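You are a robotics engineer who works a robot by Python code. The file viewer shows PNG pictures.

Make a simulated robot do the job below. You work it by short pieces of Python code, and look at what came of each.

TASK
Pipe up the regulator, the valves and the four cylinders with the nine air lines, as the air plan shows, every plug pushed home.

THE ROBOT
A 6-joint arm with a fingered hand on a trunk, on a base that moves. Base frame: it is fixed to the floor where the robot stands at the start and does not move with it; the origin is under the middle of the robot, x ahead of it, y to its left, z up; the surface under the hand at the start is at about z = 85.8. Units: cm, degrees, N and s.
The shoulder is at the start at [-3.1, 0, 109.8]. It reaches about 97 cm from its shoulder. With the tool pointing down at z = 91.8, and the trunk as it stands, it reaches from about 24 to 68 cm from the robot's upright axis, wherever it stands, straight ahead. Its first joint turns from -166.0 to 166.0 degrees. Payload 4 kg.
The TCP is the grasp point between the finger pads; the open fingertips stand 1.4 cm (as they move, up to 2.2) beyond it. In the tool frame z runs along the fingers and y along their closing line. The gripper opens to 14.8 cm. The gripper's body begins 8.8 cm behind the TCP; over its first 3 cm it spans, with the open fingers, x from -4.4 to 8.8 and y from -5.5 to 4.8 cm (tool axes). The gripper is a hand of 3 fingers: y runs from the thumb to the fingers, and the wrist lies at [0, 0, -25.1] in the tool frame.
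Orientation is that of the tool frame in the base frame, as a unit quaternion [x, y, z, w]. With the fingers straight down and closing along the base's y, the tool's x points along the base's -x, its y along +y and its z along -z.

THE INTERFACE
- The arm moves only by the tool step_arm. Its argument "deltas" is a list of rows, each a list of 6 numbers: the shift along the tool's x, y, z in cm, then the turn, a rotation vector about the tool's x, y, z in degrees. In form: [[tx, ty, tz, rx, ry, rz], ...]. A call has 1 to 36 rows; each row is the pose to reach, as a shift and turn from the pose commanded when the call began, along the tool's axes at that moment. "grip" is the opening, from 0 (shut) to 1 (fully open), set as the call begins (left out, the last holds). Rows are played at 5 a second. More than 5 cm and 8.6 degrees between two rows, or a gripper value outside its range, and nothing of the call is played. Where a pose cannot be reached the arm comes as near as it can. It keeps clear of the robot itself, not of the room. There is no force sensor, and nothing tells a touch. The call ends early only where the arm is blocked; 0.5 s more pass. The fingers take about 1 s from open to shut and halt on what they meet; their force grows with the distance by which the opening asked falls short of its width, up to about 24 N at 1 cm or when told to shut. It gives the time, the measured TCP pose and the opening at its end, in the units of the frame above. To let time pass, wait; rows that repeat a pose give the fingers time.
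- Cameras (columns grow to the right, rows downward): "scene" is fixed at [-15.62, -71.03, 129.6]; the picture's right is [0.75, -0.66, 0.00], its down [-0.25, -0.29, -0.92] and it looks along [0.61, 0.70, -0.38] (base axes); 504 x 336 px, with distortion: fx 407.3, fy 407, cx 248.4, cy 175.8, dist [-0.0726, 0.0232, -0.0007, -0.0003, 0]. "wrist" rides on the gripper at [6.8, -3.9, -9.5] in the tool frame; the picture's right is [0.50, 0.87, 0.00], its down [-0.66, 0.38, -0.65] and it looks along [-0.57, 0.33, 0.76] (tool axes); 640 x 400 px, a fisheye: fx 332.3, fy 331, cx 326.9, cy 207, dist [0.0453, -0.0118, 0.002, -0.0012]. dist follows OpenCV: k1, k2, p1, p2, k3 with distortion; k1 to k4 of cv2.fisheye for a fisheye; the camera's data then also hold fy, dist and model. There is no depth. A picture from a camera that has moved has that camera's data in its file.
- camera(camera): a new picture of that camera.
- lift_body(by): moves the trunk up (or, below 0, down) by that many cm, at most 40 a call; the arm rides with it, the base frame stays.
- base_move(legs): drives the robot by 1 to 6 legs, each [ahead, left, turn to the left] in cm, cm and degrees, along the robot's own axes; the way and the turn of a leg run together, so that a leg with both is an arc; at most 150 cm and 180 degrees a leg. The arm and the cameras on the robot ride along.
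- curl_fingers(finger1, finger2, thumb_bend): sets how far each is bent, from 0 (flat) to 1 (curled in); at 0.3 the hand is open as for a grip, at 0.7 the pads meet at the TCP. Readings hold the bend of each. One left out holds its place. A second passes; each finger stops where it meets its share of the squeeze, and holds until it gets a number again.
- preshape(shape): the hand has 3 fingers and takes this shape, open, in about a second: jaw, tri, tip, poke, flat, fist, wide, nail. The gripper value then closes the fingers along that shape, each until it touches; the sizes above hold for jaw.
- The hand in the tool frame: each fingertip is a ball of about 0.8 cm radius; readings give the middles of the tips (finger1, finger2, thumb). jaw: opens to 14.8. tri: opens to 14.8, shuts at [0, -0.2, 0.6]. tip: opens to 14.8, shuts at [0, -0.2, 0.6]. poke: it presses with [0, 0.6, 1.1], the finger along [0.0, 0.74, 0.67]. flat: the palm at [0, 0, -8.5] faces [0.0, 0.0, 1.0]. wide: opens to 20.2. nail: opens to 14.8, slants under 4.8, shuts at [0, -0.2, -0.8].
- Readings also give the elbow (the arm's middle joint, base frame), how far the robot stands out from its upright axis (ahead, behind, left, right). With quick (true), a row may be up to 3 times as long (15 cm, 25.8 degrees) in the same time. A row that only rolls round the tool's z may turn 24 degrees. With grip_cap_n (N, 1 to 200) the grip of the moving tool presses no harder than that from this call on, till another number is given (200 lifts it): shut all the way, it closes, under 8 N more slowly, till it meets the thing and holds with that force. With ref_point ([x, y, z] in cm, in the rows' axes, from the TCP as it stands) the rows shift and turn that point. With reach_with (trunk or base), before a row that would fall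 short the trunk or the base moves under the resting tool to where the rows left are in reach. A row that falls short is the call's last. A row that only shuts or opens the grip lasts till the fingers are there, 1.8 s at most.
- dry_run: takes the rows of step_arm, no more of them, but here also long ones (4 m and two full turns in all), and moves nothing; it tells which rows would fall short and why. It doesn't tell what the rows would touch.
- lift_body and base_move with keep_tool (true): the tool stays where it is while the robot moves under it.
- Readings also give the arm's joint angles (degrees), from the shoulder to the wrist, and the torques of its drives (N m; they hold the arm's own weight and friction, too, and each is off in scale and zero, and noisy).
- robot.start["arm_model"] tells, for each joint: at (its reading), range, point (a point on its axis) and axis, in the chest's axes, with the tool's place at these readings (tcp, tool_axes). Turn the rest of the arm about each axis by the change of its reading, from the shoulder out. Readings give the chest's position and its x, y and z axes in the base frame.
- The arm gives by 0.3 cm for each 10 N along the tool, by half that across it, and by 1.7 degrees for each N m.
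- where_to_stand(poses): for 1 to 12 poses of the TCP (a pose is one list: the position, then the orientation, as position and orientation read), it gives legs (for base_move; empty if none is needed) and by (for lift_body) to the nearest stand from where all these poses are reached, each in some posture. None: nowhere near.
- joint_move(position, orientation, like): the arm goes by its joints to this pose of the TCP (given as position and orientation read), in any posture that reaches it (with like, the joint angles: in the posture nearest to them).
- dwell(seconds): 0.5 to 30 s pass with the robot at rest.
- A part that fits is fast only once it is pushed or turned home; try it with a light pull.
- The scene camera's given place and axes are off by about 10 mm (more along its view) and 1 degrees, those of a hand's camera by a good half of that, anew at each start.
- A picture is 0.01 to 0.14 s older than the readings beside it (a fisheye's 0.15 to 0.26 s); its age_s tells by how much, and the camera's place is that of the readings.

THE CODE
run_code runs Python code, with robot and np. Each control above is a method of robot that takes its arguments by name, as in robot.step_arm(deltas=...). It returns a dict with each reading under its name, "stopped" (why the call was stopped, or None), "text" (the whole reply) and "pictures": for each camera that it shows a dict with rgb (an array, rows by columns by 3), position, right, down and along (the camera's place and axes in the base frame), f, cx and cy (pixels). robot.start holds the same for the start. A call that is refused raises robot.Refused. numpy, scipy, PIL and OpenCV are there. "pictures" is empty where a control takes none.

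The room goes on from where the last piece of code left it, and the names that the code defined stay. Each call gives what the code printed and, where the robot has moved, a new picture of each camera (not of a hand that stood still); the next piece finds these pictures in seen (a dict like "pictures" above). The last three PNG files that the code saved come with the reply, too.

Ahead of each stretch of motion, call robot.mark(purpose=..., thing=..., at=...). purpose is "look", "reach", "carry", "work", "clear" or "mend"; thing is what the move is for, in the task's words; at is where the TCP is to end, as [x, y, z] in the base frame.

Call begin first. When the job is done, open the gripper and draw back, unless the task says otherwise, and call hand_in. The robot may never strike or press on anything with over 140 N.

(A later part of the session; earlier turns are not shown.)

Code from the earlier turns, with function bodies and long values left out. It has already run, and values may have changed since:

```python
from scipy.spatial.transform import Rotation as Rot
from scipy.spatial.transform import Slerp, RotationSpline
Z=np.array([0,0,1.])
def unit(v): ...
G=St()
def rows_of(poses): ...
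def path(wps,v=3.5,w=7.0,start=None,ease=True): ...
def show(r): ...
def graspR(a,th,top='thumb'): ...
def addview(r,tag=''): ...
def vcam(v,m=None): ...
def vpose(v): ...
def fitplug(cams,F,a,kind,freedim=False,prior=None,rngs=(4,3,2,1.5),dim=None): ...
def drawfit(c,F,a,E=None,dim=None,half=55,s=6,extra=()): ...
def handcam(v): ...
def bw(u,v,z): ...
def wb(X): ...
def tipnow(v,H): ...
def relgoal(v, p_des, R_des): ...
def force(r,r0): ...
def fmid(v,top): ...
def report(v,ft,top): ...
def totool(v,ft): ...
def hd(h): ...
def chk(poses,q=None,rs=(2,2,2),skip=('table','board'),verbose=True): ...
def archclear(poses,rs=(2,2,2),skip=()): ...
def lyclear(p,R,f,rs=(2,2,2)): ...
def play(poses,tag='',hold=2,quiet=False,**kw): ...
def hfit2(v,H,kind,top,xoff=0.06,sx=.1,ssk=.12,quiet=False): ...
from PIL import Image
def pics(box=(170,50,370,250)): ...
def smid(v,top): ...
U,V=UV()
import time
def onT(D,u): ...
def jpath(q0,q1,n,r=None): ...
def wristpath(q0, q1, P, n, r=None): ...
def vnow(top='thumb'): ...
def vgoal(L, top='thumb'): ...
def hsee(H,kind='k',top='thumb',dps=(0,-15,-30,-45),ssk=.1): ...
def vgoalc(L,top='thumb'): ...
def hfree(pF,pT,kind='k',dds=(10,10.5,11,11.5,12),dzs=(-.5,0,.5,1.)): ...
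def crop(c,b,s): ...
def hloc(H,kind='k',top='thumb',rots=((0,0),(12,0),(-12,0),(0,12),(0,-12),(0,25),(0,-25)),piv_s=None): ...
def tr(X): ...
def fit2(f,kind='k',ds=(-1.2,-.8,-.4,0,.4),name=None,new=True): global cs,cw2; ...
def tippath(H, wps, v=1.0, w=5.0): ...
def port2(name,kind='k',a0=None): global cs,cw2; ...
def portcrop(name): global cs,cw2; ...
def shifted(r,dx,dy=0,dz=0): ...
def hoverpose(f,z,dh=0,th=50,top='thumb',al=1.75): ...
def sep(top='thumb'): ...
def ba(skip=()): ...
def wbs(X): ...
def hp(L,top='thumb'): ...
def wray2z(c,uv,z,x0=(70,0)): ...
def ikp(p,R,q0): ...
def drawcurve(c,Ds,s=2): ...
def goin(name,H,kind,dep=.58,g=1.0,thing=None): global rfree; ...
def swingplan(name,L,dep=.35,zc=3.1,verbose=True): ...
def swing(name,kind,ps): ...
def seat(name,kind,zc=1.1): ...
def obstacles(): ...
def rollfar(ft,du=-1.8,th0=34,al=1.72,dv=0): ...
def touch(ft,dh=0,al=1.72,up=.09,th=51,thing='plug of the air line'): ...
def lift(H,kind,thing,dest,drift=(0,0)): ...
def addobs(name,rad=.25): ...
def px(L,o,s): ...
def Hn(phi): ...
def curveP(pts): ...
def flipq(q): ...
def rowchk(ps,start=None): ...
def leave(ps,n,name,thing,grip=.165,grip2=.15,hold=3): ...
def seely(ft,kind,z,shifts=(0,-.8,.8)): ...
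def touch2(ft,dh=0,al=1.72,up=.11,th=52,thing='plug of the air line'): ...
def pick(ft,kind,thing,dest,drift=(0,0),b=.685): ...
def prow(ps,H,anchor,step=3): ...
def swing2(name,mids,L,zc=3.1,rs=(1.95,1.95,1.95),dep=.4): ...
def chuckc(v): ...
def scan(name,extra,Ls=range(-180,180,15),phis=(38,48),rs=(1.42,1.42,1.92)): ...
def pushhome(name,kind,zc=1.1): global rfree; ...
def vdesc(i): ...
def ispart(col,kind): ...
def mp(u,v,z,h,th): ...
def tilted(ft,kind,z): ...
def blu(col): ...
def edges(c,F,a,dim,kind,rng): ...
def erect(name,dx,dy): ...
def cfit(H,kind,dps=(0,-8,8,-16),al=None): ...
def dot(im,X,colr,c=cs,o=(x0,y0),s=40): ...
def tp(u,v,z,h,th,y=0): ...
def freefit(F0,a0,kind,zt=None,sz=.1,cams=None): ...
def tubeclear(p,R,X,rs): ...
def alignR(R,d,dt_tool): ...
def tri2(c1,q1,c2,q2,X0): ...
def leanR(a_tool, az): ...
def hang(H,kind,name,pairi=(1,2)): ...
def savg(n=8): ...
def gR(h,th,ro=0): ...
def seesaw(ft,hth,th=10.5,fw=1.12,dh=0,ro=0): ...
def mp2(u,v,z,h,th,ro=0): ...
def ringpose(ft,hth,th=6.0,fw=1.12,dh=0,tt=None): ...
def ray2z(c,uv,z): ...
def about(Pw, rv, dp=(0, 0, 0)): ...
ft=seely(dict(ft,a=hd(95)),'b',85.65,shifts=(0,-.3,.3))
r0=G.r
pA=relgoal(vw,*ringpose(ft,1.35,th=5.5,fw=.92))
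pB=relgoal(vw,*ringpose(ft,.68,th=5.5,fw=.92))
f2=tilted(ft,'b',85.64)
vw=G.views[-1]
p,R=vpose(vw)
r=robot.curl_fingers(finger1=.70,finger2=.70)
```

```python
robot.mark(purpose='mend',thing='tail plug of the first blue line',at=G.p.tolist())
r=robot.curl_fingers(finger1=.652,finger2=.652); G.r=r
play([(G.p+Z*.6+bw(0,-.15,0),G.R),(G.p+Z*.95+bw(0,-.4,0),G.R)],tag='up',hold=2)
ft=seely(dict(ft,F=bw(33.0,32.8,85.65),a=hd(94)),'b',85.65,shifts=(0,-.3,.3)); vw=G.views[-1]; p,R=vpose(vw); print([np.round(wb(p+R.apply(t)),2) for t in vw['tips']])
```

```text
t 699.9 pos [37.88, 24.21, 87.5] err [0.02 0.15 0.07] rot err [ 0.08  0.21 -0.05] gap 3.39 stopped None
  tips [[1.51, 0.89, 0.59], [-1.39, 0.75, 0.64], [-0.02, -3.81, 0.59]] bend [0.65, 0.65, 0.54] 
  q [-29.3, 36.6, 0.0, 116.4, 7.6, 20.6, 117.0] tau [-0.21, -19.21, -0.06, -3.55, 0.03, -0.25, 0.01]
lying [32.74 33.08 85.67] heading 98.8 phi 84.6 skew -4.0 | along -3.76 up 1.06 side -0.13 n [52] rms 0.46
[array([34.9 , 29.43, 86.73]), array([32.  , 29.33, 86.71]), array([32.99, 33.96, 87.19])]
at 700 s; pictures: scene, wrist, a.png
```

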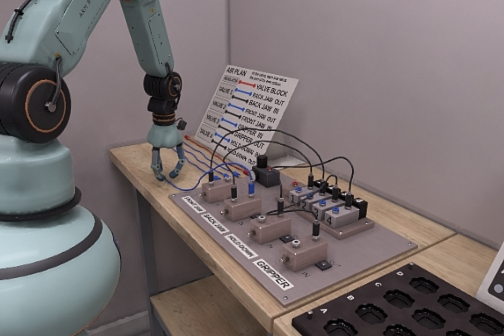

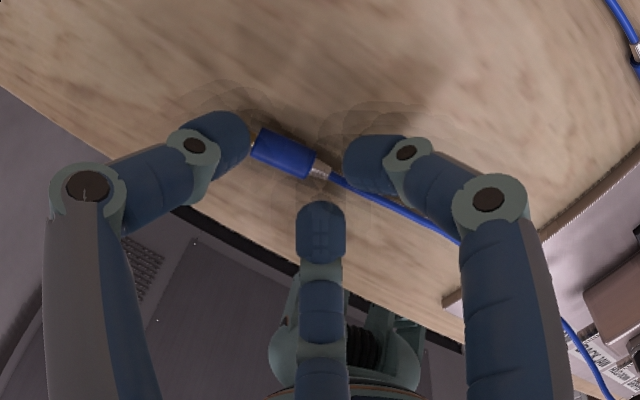

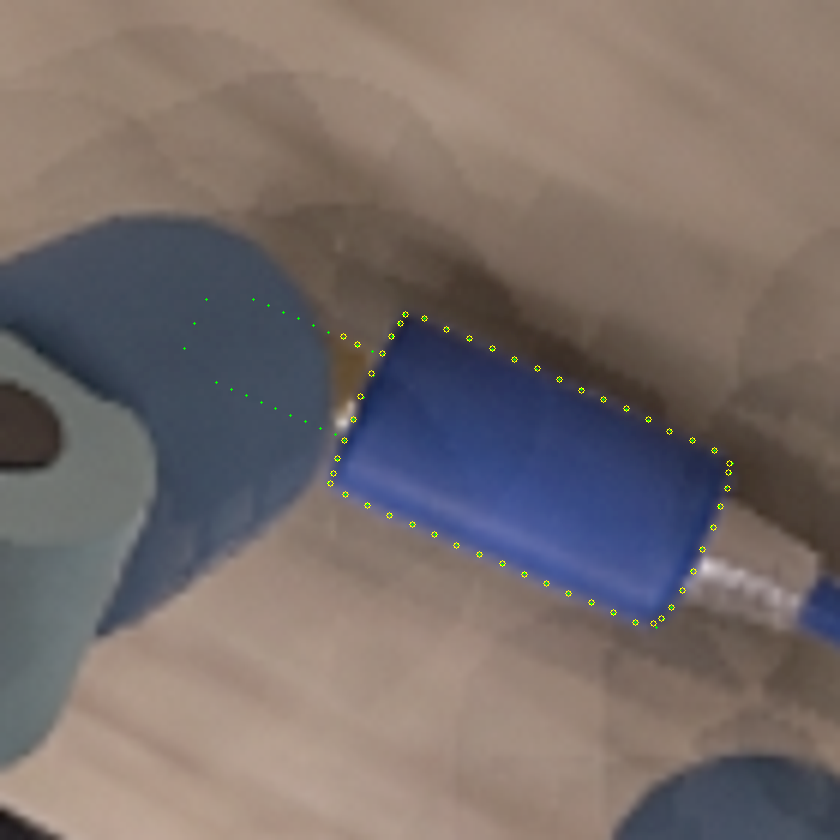

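```python
def scoop(ft,dh=0,fw=.88,hth=.68,th=5.6,rt=3.72,b=.70,thing='plug of the air line',purpose='reach'):
    vw=G.views[-1]; tt=[0,-rt,.58]
    pA=relgoal(vw,*ringpose(ft,1.35,th=th,fw=fw,dh=dh,tt=tt)); pB=relgoal(vw,*ringpose(ft,hth,th=th,fw=fw,dh=dh,tt=tt))
    robot.mark(purpose=purpose,thing=thing,at=pB[0].tolist())
    ps=path([pA],v=.6,w=4,ease=False)+[pA,((pA[0]+pB[0])/2,pB[1]),pB]
    r1=robot.step_arm(deltas=rows_of(ps)); r=robot.curl_fingers(finger1=b,finger2=b)
    G.p,G.R=pB[0].copy(),pB[1]; G.r=r; print(r1['time_s'],r1['stopped']); show(r); addview(r,'scoop'); print('sep',sep())
    vw=G.views[-1]; p,R=vpose(vw); print([np.round(wb(p+R.apply(t)),2) for t in vw['tips']])
ft['F'][2]=85.66; r0=G.r
scoop(ft,dh=-3,thing='tail plug of the first blue line'); print(force(G.r,r0)); f3=tilted(dict(ft,a=hd(96)),'b',85.64)
```

```text
701.1 None
t 702.4 pos [37.51, 24.4, 86.66] err [-0.02  0.21  0.08] rot err [0.04 0.16 0.15] gap 2.59 stopped None
  tips [[0.58, 0.21, 0.55], [-0.51, 0.23, 0.5], [-0.02, -3.81, 0.59]] bend [0.71, 0.71, 0.54] 
  q [-29.8, 37.6, 0.0, 116.8, 7.3, 19.0, 116.4] tau [0.05, -18.44, -0.15, -3.07, 0.02, -0.08, -0.04]
sep 1.09
[array([33.52, 30.28, 86.07]), array([32.44, 30.14, 86.12]), array([32.5 , 34.2 , 86.42])]
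[0.32 0.6  1.15]
tilted [32.55 33.11 85.66] heading 96.6 pitch -25.5 phi 58.9 skew -0.6 | along -2.84 up -0.87 side -0.09 n [37] rms 0.37
at 703 s; pictures: scene, wrist, a.png
```

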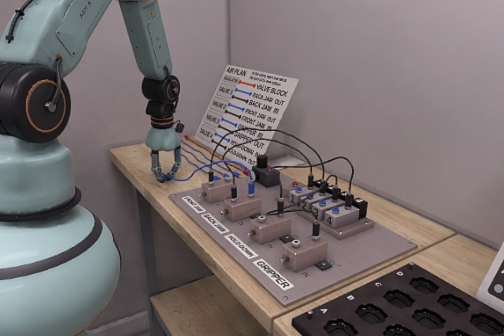

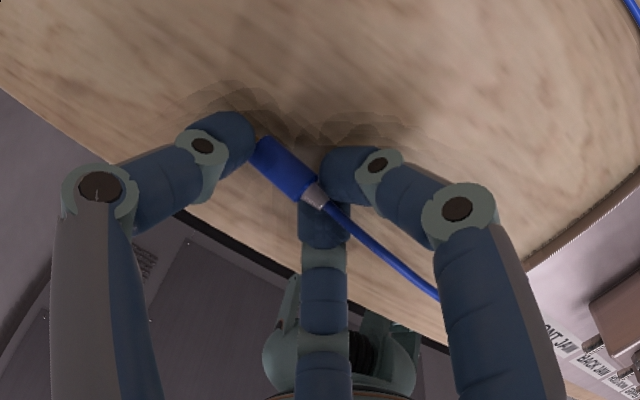

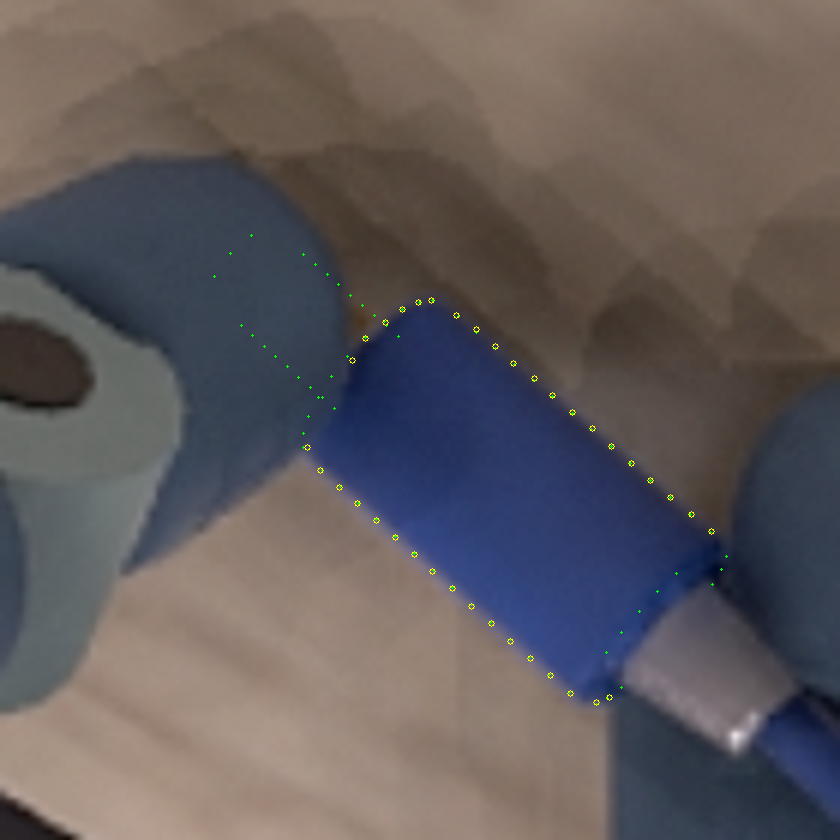

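```python
def raiseplug(f,th1=34,pitch1=56,n=9,ins=.1):
    vw=G.views[-1]; p,R=vpose(vw); mt=smid(vw,'thumb'); M=p+R.apply(mt); T=f['F']+f['a']*1.2; T[2]=max(T[2],f['F'][2]-.42)
    a0=unit([f['a'][0],f['a'][1],0]); l=np.cross(Z,a0); p0=np.degrees(np.arcsin(-f['a'][2])); h=np.degrees(np.arctan2(a0@V,a0@U))
    R1=graspR(a0,th1); sl=Slerp([0,1],Rot.concatenate([R,R1])); out=[]; w=np.ones(n); w[0]=w[-1]=.55
    for s in np.cumsum(w)/w.sum():
        d=Rot.from_rotvec(l*np.radians((pitch1-p0)*s)).apply(M-T); d*=1-ins*s/np.linalg.norm(d); Rs=sl(s)
        out.append(relgoal(vw,T+d-Rs.apply(mt),Rs))
    print('M end',wb(T+d)); return out
ps=raiseplug(f3); rowchk(ps); chk(ps,rs=(1,1,3.7),skip=()); print(archclear(ps)[:2])
robot.mark(purpose='reach',thing='tail plug of the first blue line',at=ps[-1][0].tolist())
play(ps,tag='raise',hold=1)
vw=G.views[-1]; p,R=vpose(vw); M=p+R.apply(fmid(vw,'thumb')); a=unit(hd(96)*np.cos(np.radians(56))-Z*np.sin(np.radians(56)))
q=freefit(M+a*2.9+np.cross(a,np.cross(Z,hd(96)))*.8,a,'b',zt=85.2,sz=.15); pics((130,80,330,280))
```

```text
M end [32.82 31.26 87.95]
max row 0.3 cm 3.5 deg
rows 9 end q [-16.  37.   0. 126.  89.  31.  23.] min margin [135.  81.  99.  21.  75.  84.  63.] min q6 16 max step 16 err 0.01 clear ((0.21, 'f2.2', 'table'), 0)
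[(6.8, 'wrist', 'K2', 8), (9.7, 'wrist', 'K1', 8)]
t 705.1 pos [37.66, 25.06, 88.53] err [0.09 0.09 0.09] rot err [-0.05 -0.04 -0.37] gap 2.75 stopped None
  tips [[0.72, 0.44, 0.63], [-0.64, 0.34, 0.55], [-0.02, -3.81, 0.59]] bend [0.7, 0.7, 0.53] 
  q [-16.4, 37.3, 0.0, 125.6, 89.6, 30.3, 23.4] tau [-0.49, -17.59, 0.02, -2.99, 0.02, 0.48, 0.05]
tip [32.71 35.04 85.17] axis [-0.07  0.74 -0.67] [45] 0.26 phi 14.4 skew 0.5 | along -3.55 up -0.76 side 0.14 n [45] rms 0.26
at 705 s; pictures: scene, wrist, a.png, w.png, s.png
```

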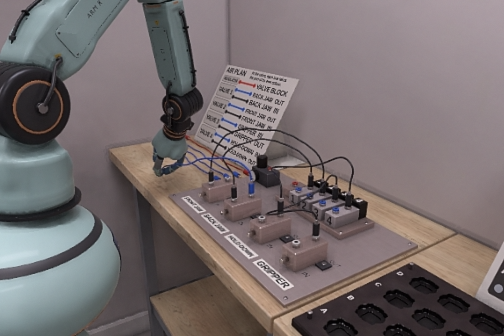

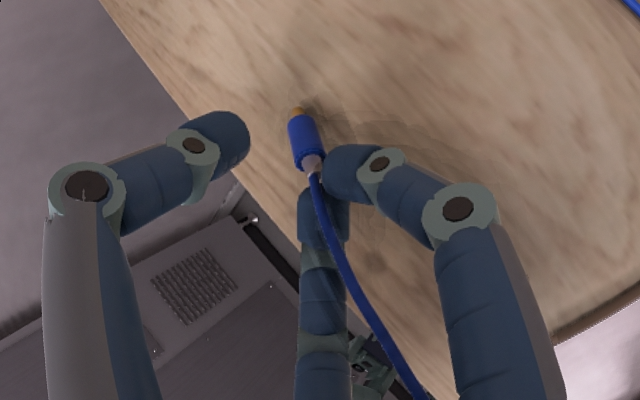

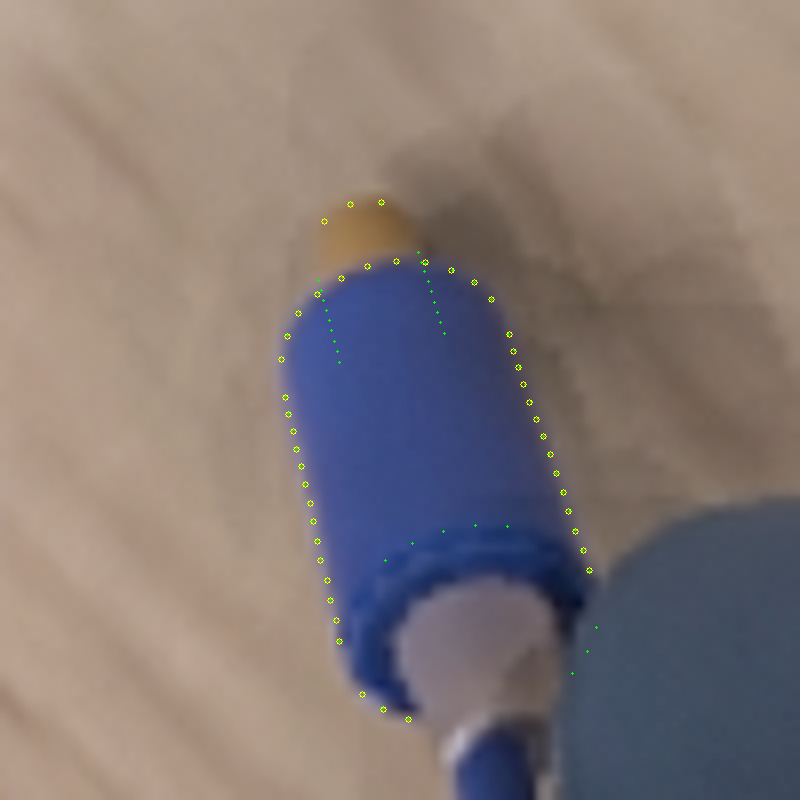

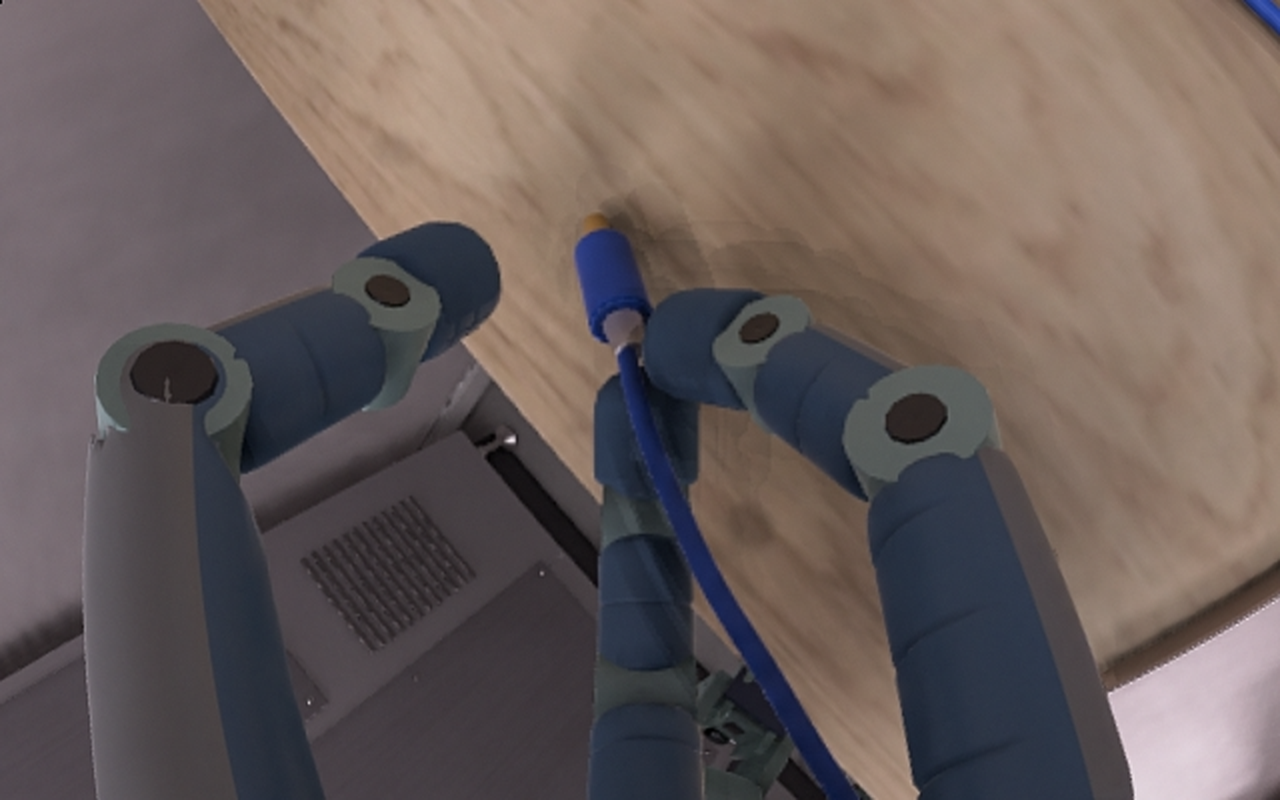

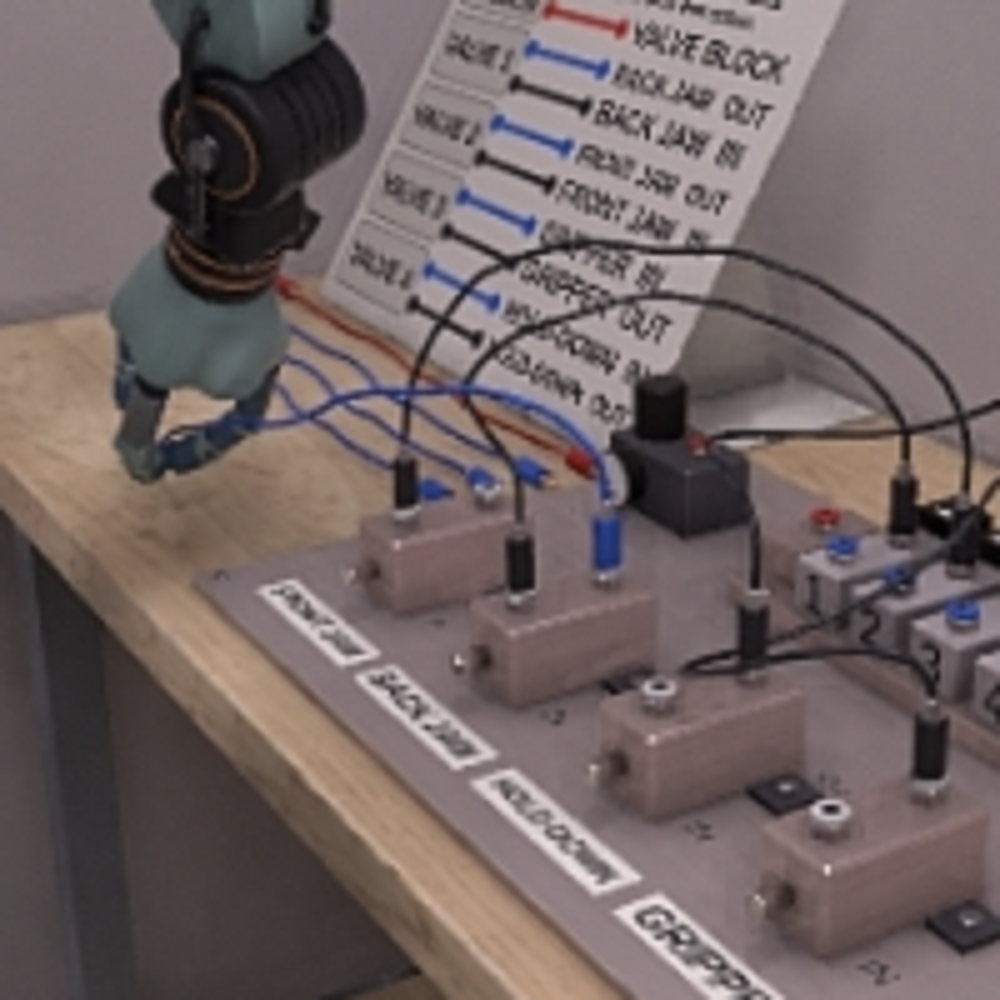

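```python
r=robot.curl_fingers(finger1=.688,finger2=.688,thumb_bend=.68); G.r=r; show(r); v=addview(r,'ring')
def ringfit(H,kind='b',s0=None,zt=None,sy=.2,draw=True,tries=((0,0),(.15,0),(-.15,0),(0,.15),(0,-.15),(.3,0),(-.3,0),(0,.3),(0,-.3)),cs=None):
    # plug hanging from the ring of the three tips; H in tool axes
    vw=G.views[-1]; c=vcam(vw); p,R=vpose(vw); ct=np.r_[chuckc(vw),vw['tips'][:,2].mean()]; PM=p+R.apply(ct); best=None
    def pr(F,a):
        d=PM-F; return np.r_[np.repeat((d-a*(d@a))/sy,2),np.repeat(((F+a*1.2)[2]-zt)/.15,3) if zt else [],[(-d@a-s0[0])/s0[1]]*2 if s0 else []]
    al=(H['F']-ct)@H['a'] if not s0 else s0[0]
    for ds in (0,-.4,.4):
        for dx,dy in tries:
            a=R.apply(unit(H['a']+np.array([dx,dy,0]))); f=fitplug([c]+([cs] if cs else []),PM+a*(al+ds),a,kind,prior=pr,rngs=(4,3,2,1.5)); sc=(f['n'][0]+.5*sum(f['n'][1:]))**1.3/(.5+f['rms'])
            if best is None or sc>best[0]: best=(sc,f)
        if best[1]['n'][0]>=28 and best[1]['rms']<.45: break
    q=best[1]; H=totool(vw,q); H['s']=float((q['F']-PM)@q['a'])
    print('s %.2f'%H['s'],'tool a',H['a'],'tilt %.1f'%np.degrees(np.arccos(H['a'][2])),'| tip',wb(q['F']+q['a']*1.2),'axis',wb(q['a']),q['n'],'rms %.2f'%q['rms'],'ring',ct)
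    if draw: Image.fromarray(drawfit(c,q['F'],q['a'],q['E'][0],None,50,8)).save('a.png')
    return H
H=ringfit(totool(G.views[-2],q),zt=85.2)
```

```text
t 706.0 pos [37.67, 25.06, 88.54] err [0.1  0.09 0.1 ] rot err [-0.05 -0.04 -0.37] gap 0.63 stopped None
  tips [[1.07, 0.55, 0.61], [-0.97, 0.59, 0.56], [-0.06, -1.26, 0.61]] bend [0.68, 0.68, 0.67] 
  q [-16.4, 37.3, 0.0, 125.6, 89.5, 30.3, 23.5] tau [-0.26, -17.81, 0.06, -2.89, 0.09, 0.46, 0.06]
s 3.39 tool a [ 0.07 -0.27  0.96] tilt 16.4 | tip [32.74 34.99 85.17] axis [-0.01  0.77 -0.64] [38] rms 0.34 ring [ 0.04 -0.06  0.59]
at 706 s; pictures: scene, wrist, a.png
```

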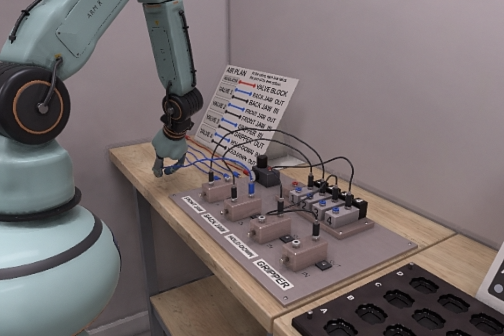

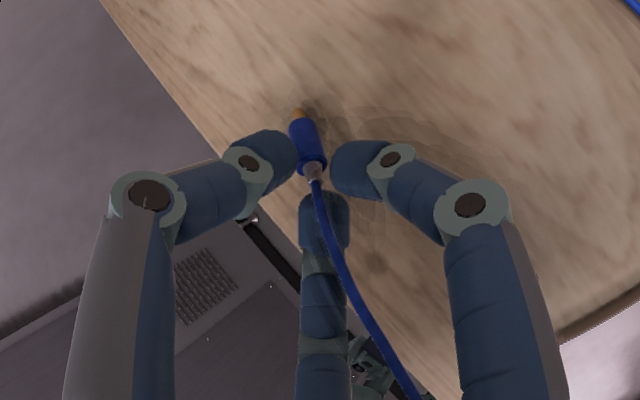

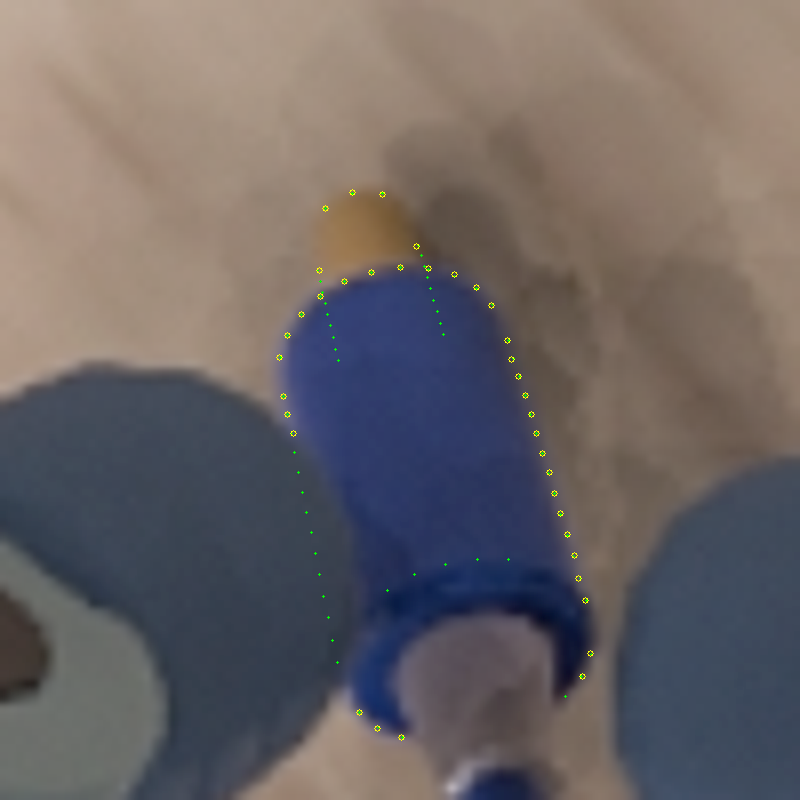

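```python
def ringgo(T,h,pitch,th,s):
    vw=G.views[-1]; ct=np.r_[chuckc(vw),vw['tips'][:,2].mean()]*[0,1,1]; a=hd(h)*np.cos(np.radians(pitch))-Z*np.sin(np.radians(pitch)); R=graspR(hd(h),th)
    return relgoal(vw,T-a*(1.2+s)-R.apply(ct),R)
T,a=tipnow(G.views[-1],H)
ps=path([ringgo(T,93,46,42,2.8)],v=.3,w=2.5); chk(ps,rs=(1,1,1),skip=()); print(archclear(ps)[:2])
play(ps,tag='seat',hold=1); H=ringfit(dict(H,a=unit([0,-.08,1])),zt=85.17,s0=(2.95,.4))
```

```text
rows 5 end q [-14.  40.   0. 127. 101.  39.  12.] min margin [148.  78.  99.  20.  63.  76. 150.] min q6 32 max step 3 err 0.01 clear ((1.8, 'f1.2', 'table'), 4)
[(4.6, 'wrist', 'K2', 4), (7.7, 'wrist', 'K1', 4)]
t 707.3 pos [37.62, 25.83, 88.62] err [-0.06  0.08  0.19] rot err [-0.16  0.04  0.03] gap 0.58 stopped None
  tips [[1.07, 0.55, 0.61], [-0.97, 0.59, 0.56], [-0.05, -1.2, 0.63]] bend [0.68, 0.68, 0.67] 
  q [-13.9, 39.9, 0.0, 127.2, 100.2, 38.5, 13.0] tau [0.07, -18.01, -0.14, -2.06, 0.12, 0.64, -0.01]
s 2.57 tool a [0.07 0.05 1.  ] tilt 4.9 | tip [32.99 34.53 85.16] axis [ 0.03  0.63 -0.78] [14] rms 0.65 ring [ 0.04 -0.02  0.6 ]
at 708 s; pictures: scene, wrist, a.png
```

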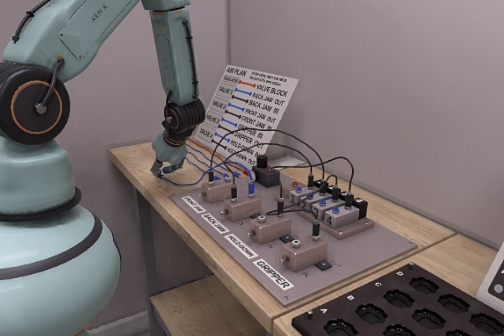

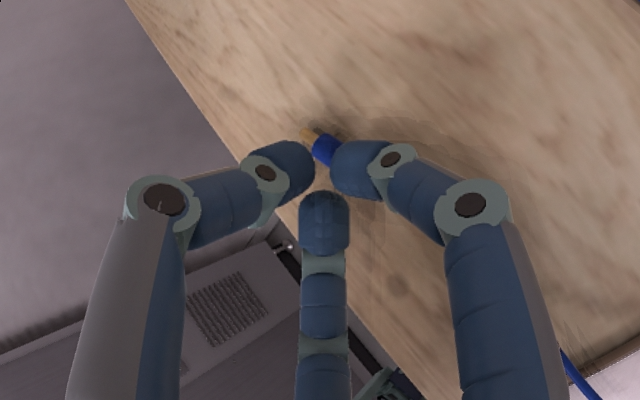

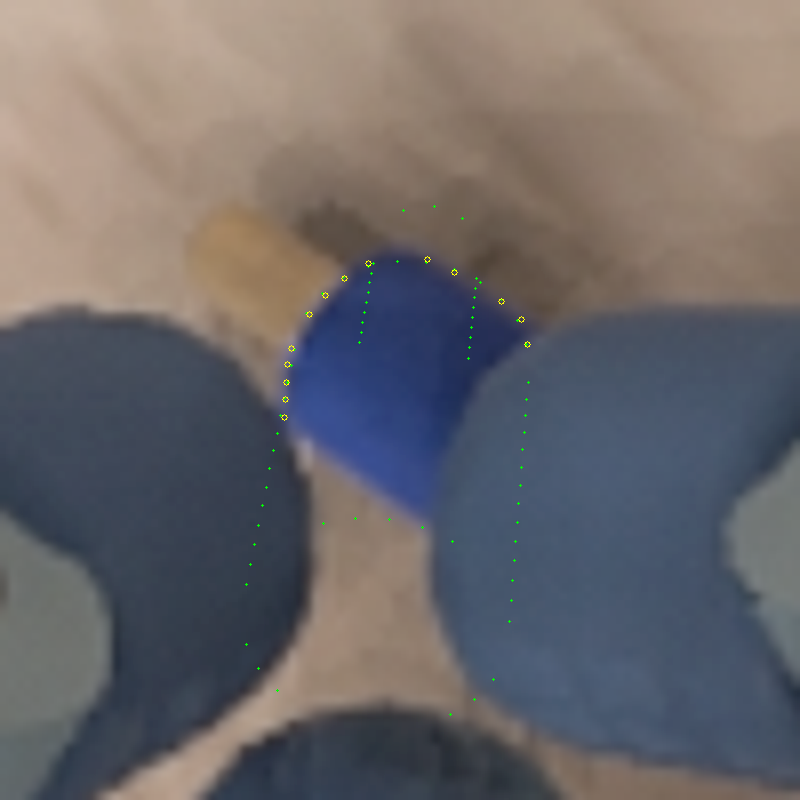

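```python
robot.mark(purpose='mend',thing='tail plug of the first blue line',at=G.p.tolist())
r=robot.curl_fingers(finger1=.652,finger2=.652,thumb_bend=.54); G.r=r; time.sleep(.3); v=addview(r,'open'); c=vcam(v)
ft=seely(dict(ft,F=ray2z(c,[318,145.],85.65),a=hd(95)),'b',85.65,shifts=(0,-.4,.4))
```

```text
lying [32.52 34.29 85.64] heading 104.3 phi 47.9 skew -11.0 | along -2.81 up 1.87 side 0.33 n [39] rms 0.32
at 708 s; pictures: scene, wrist, a.png
```

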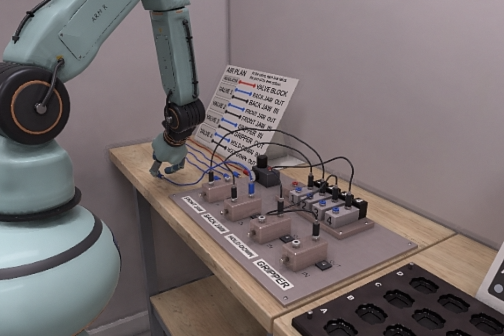

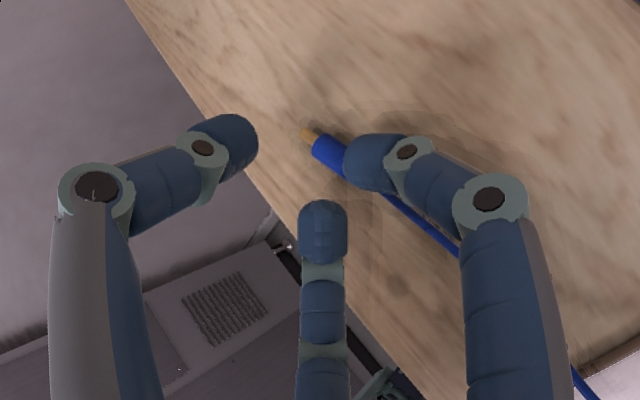

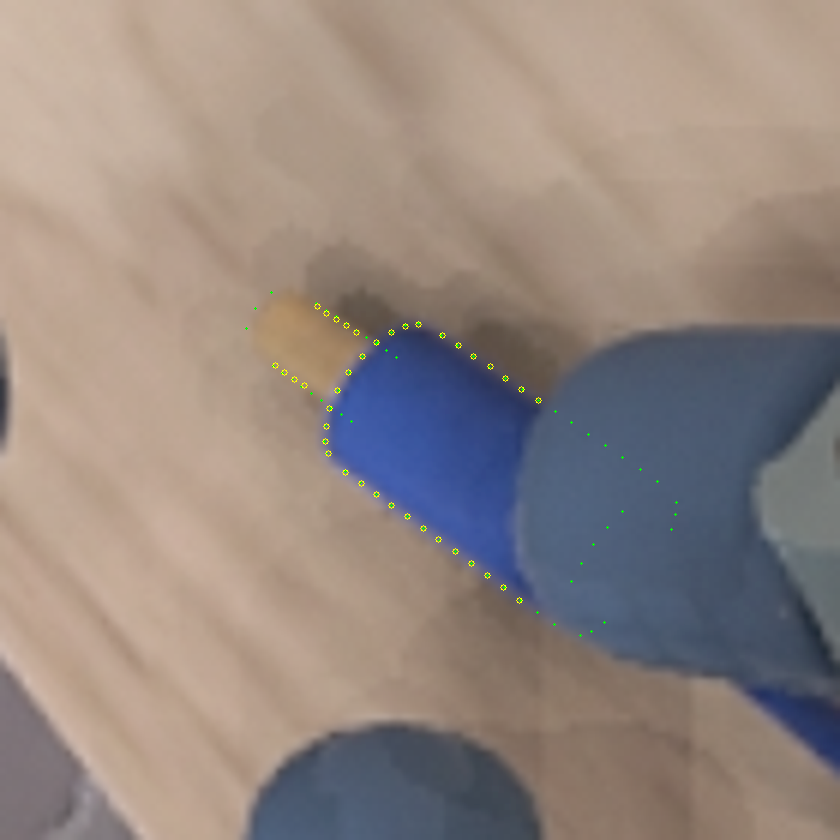

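```python
def prescoop(ft,dh=0,hth=1.7,rt=3.72,v=1.2,w=6):
    vw=G.views[-1]; pg=relgoal(vw,*ringpose(ft,hth,th=5.6,fw=.88,dh=dh,tt=[0,-rt,.58]))
    return path([(pg[0]+Z*.5,pg[1]),pg],v=v,w=w) 
ps=prescoop(ft,dh=-2); chk(ps,rs=(1.7,1.7,3.7),skip=()); print(min(lyclear(p,R,ft,(1.7,1.7,3.7)) for p,R in ps))
play(ps,tag='over',hold=2); ft=seely(ft,'b',85.65,shifts=(0,-.3,.3))
```

```text
rows 8 end q [-31.  37.   0. 115.   8.  21. 110.] min margin [133.  79.  99.  20.  66.  80.  62.] min q6 18 max step 22 err 0.01 clear ((0.94, 'f2.2', 'table'), 7)
(0.42, 'th.2')
t 710.5 pos [37.93, 25.66, 87.46] err [ 0.06  0.19 -0.02] rot err [ 0.24  0.12 -0.14] gap 3.33 stopped None
  tips [[1.54, 0.78, 0.61], [-1.5, 0.86, 0.56], [0.07, -3.8, 0.61]] bend [0.65, 0.65, 0.54] 
  q [-30.5, 37.3, 0.0, 114.7, 8.8, 21.7, 109.6] tau [-0.54, -19.85, 0.03, -3.61, -0.02, -0.21, 0.03]
lying [32.49 34.44 85.69] heading 104.4 phi 84.1 skew -2.2 | along -3.59 up 1.10 side 0.06 n [58] rms 0.46
at 711 s; pictures: scene, wrist, a.png
```

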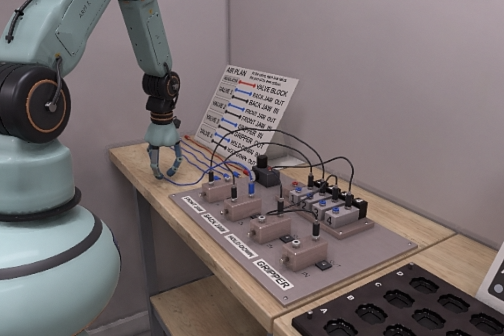

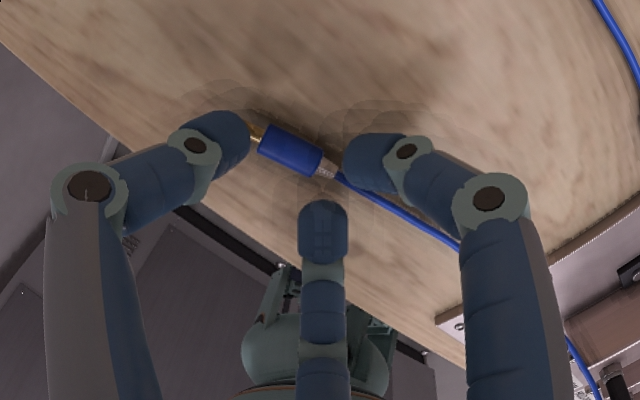

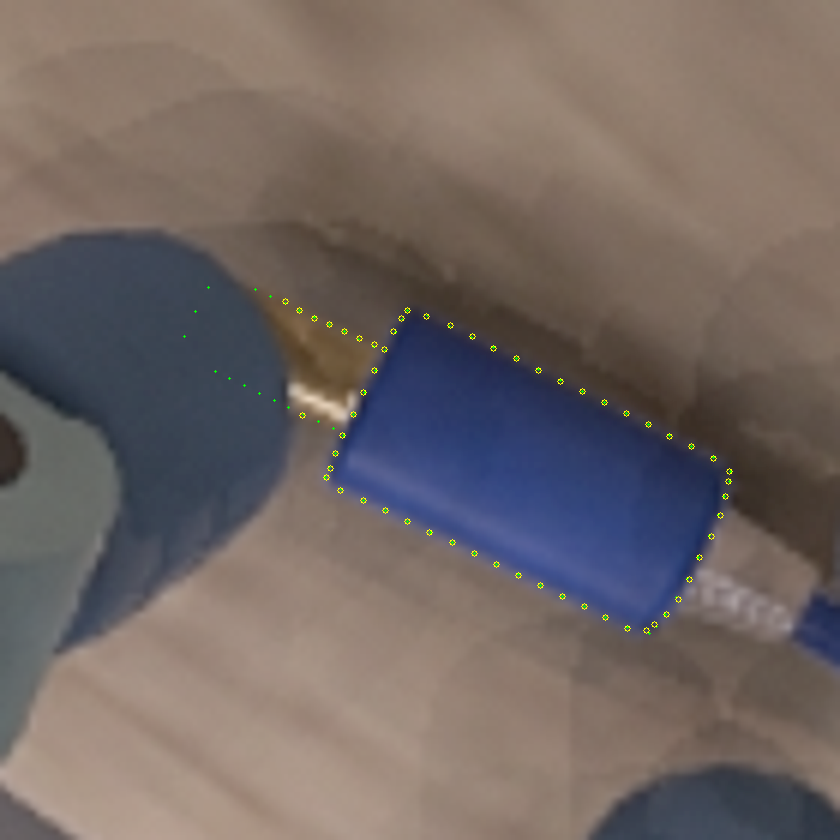

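```python
ft['F'][2]=85.67; r0=G.r
scoop(ft,dh=-3,thing='tail plug of the first blue line'); f3=tilted(dict(ft,a=hd(102)),'b',85.66)
```

```text
711.8 None
t 713.1 pos [37.76, 25.73, 86.58] err [ 0.03  0.3  -0.01] rot err [0.23 0.14 0.19] gap 2.73 stopped None
  tips [[0.74, 0.33, 0.61], [-0.86, 0.31, 0.56], [0.07, -3.8, 0.61]] bend [0.7, 0.69, 0.53] 
  q [-30.9, 38.4, 0.0, 114.7, 7.4, 20.8, 111.8] tau [-0.93, -18.32, -0.05, -3.97, -0.1, -0.08, 0.06]
sep 1.6
[array([33.71, 31.38, 85.92]), array([32.14, 31.07, 85.97]), array([32.22, 35.27, 86.32])]
tilted [32.48 34.43 85.65] heading 100.7 pitch -12.0 phi 72.5 skew 0.9 | along -3.22 up -0.38 side 0.16 n [53] rms 0.51
at 713 s; pictures: scene, wrist, a.png
```

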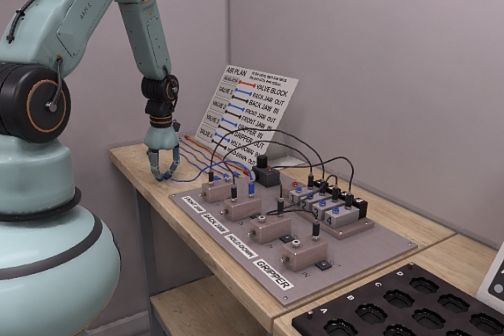

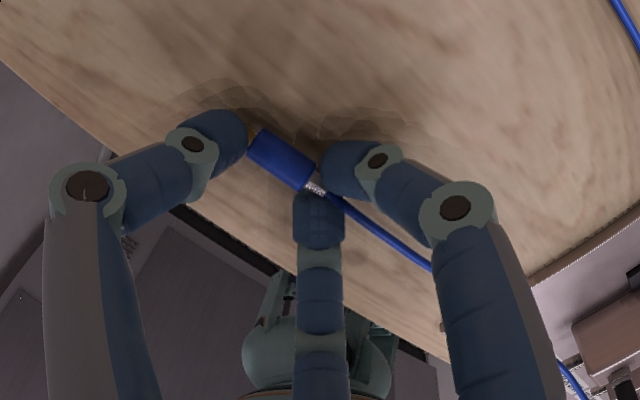

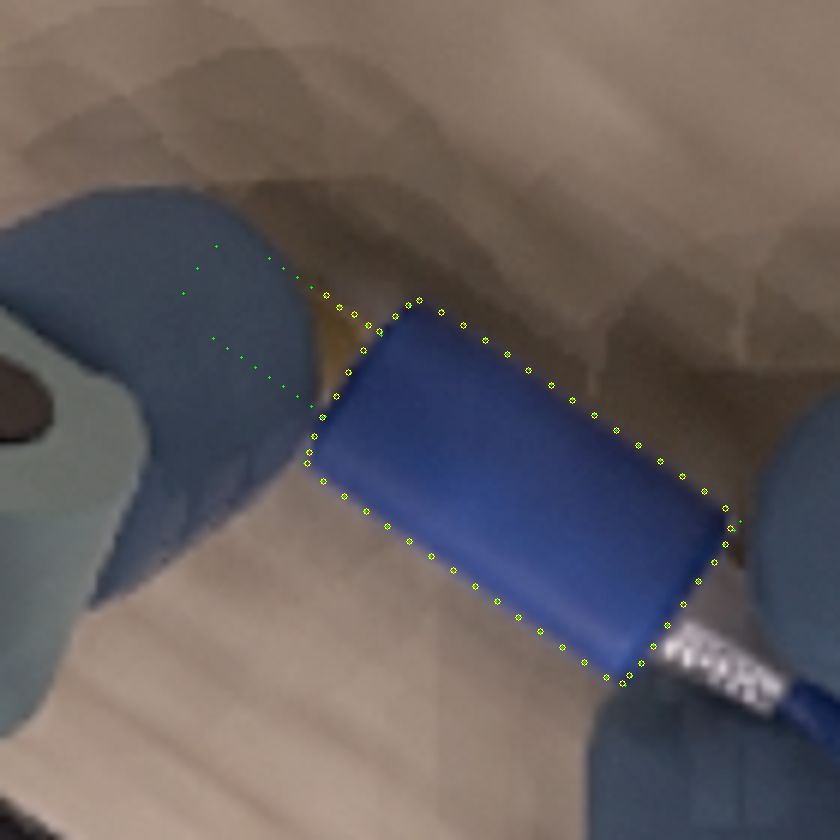

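```python
ps=raiseplug(f3,th1=41,pitch1=47,ins=.45,n=9); rowchk(ps); chk(ps,rs=(1,1,3.7),skip=())
robot.mark(purpose='reach',thing='tail plug of the first blue line',at=ps[-1][0].tolist())
play(ps,tag='raise',hold=1)
vw=G.views[-1]; p,R=vpose(vw); M=p+R.apply(fmid(vw,'thumb')); a=unit(hd(100)*np.cos(np.radians(45))-Z*np.sin(np.radians(45)))
q=freefit(M+a*3.2+np.cross(a,np.cross(Z,hd(100)))*.5,a,'b',zt=85.2,sz=.15); print(sep())
```

```text
M end [32.73 32.66 88.07]
max row 0.3 cm 4.4 deg
rows 9 end q [-14.  40.   0. 124.  89.  38.  19.] min margin [134.  78.  99.  23.  75.  77.  67.] min q6 18 max step 17 err 0.01 clear ((0.27, 'f2.2', 'table'), 0)
t 715.3 pos [37.71, 26.61, 88.9] err [-0.01  0.14  0.14] rot err [ 0.01  0.01 -0.14] gap 2.85 stopped None
  tips [[1.01, 0.58, 0.73], [-0.71, 0.56, 0.68], [0.07, -3.69, 0.59]] bend [0.68, 0.69, 0.55] 
  q [-14.7, 40.1, 0.0, 123.3, 88.6, 38.3, 19.3] tau [-0.03, -18.33, -0.08, -2.62, 0.17, 0.66, 0.08]
tip [32.26 36.07 85.2 ] axis [-0.12  0.7  -0.71] [0] 0.00 phi 4.2 skew 0.3 | along -3.20 up -0.50 side 0.00 n [0] rms 0.00
1.72
at 715 s; pictures: scene, wrist, a.png
```

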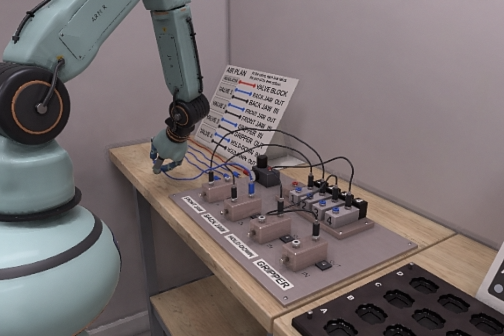

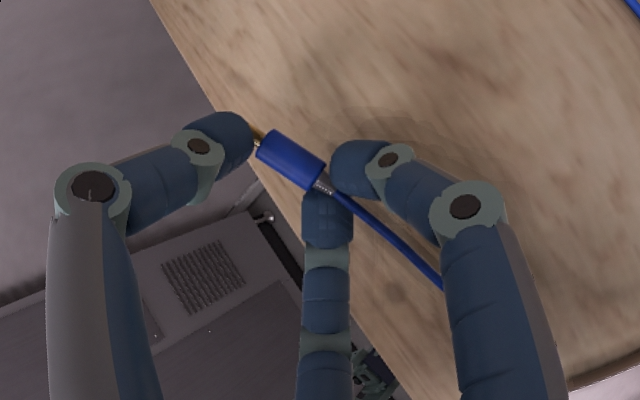

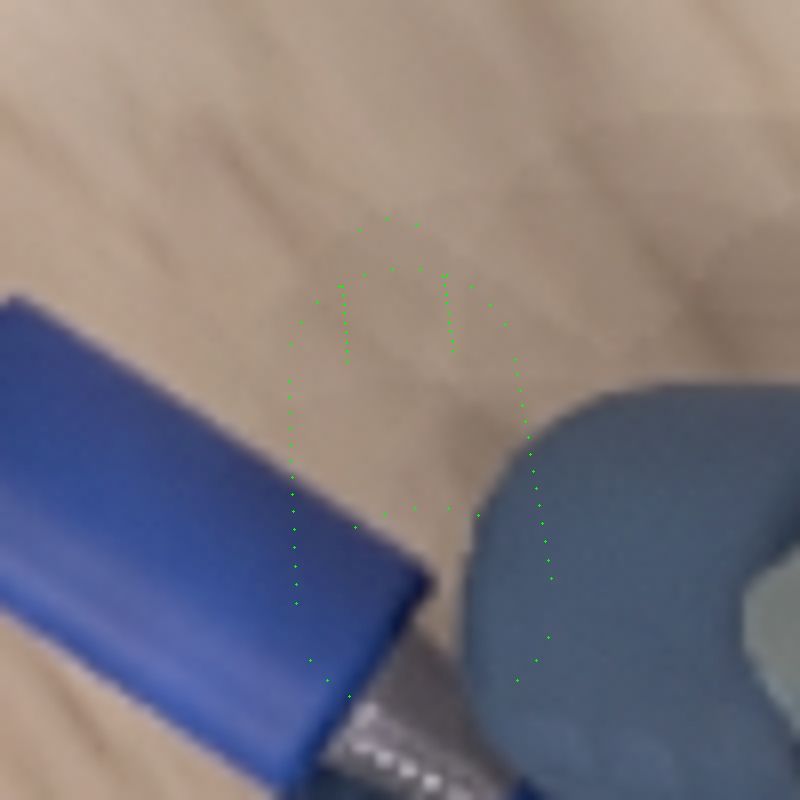

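```python
Hc=hfit2(G.views[-1],dict(totool(G.views[-2],f3),al=2.2),'b','thumb',quiet=True)
def conefit(phis,s=3.15,ups=(-.4,),draw=True):
    vw=G.views[-1]; ch=handcam(vw); mid=fmid(vw,'thumb'); best=None
    for phi in phis:
        for up in ups:
            for ds in (0,-.3,.3):
                a=np.array([0,-np.sin(np.radians(phi)),np.cos(np.radians(phi))]); u_=np.array([0,-a[2],a[1]])
                f=fitplug([ch],mid+a*(s+ds)-u_*up,a,'b',prior=lambda F,a:np.repeat([((F-a*s)[0]-mid[0]-.03)/.1,a[0]/.08],4),rngs=(4,3,2,1.5)); sc=f['n'][0]**1.3/(.5+f['rms'])
                if best is None or sc>best[0]: best=(sc,f)
    f=best[1]; print(report(vw,f,'thumb'),'axis pt',f['F']-f['a']*3.0)
    if draw: Image.fromarray(drawfit(ch,f['F'],f['a'],f['E'][0],None,60,7)).save('a.png')
    return f
Hc=conefit((65,75))
r=robot.curl_fingers(thumb_bend=.665); G.r=r; show(r); v=addview(r,'thumb'); Hc=conefit((25,35,45,55)); print(sep())
```

```text
phi 70.7 skew -1.1 | along -3.17 up -0.35 side 0.05 n [46] rms 0.35 axis pt [0.19 0.29 0.43]
t 716.2 pos [37.71, 26.62, 88.87] err [-0.01  0.15  0.11] rot err [ 0.01  0.12 -0.1 ] gap 0.46 stopped None
  tips [[0.7, 0.54, 0.54], [-0.9, 0.45, 0.57], [0.04, -1.23, 0.63]] bend [0.7, 0.69, 0.67] 
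  q [-14.7, 40.1, 0.0, 123.2, 88.6, 38.3, 19.4] tau [-0.26, -18.81, 0.15, -2.49, 0.1, 0.57, 0.0]
phi 24.6 skew -2.3 | along -3.09 up -0.22 side 0.06 n [29] rms 0.37 axis pt [-0.04  0.26  0.55]
1.6
at 716 s; pictures: scene, wrist, a.png
```

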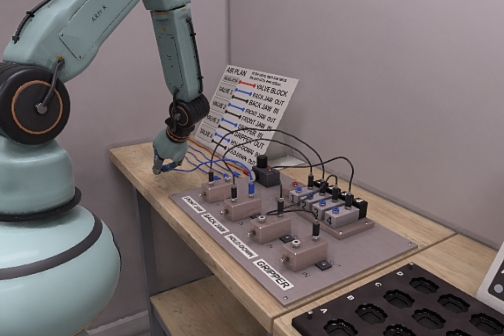

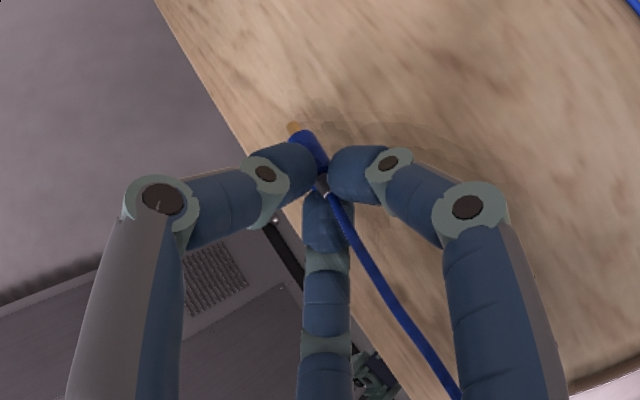

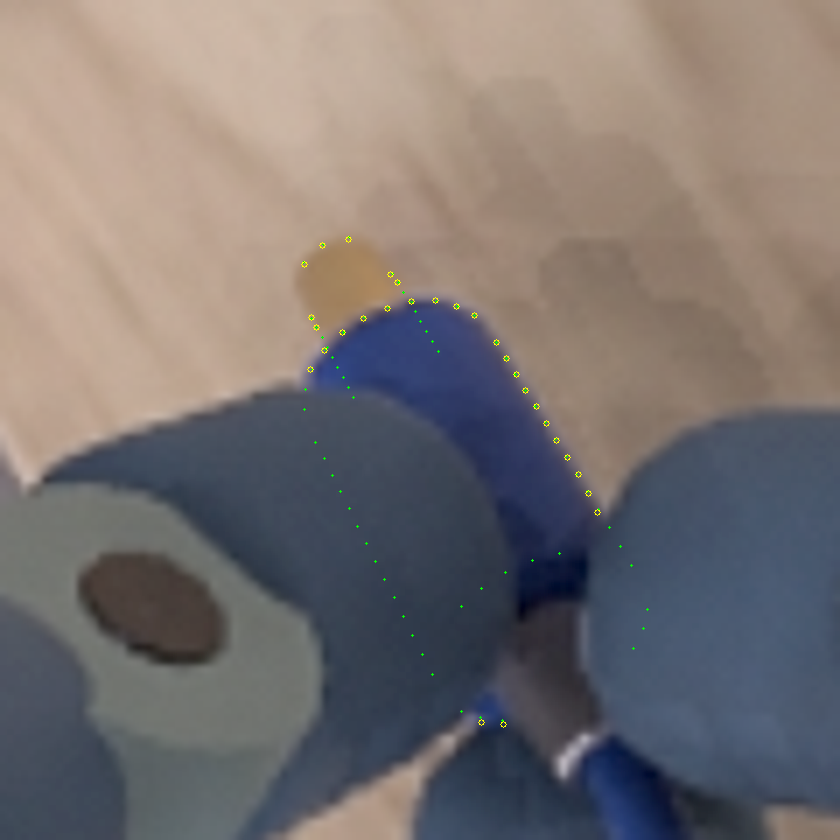

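```python
r=robot.curl_fingers(finger1=.715,finger2=.715); G.r=r; show(r); v=addview(r,'tight'); Hc=conefit((5,15,25),s=3.05,ups=(-.25,-.6)); print(sep())
```

```text
t 717.7 pos [37.71, 26.62, 88.87] err [-0.01  0.15  0.11] rot err [ 0.01  0.12 -0.1 ] gap 0.16 stopped None
  tips [[0.57, 0.77, 0.61], [-0.58, 0.39, 0.53], [-0.05, -0.84, 0.44]] bend [0.69, 0.71, 0.68] 
  q [-14.7, 40.1, 0.0, 123.2, 88.6, 38.3, 19.4] tau [-0.21, -18.56, -0.32, -2.78, 0.11, 0.52, 0.04]
phi 12.5 skew -0.3 | along -3.25 up -0.42 side 0.04 n [24] rms 0.22 axis pt [0.03 0.12 0.72]
1.21
at 718 s; pictures: scene, wrist, a.png
```

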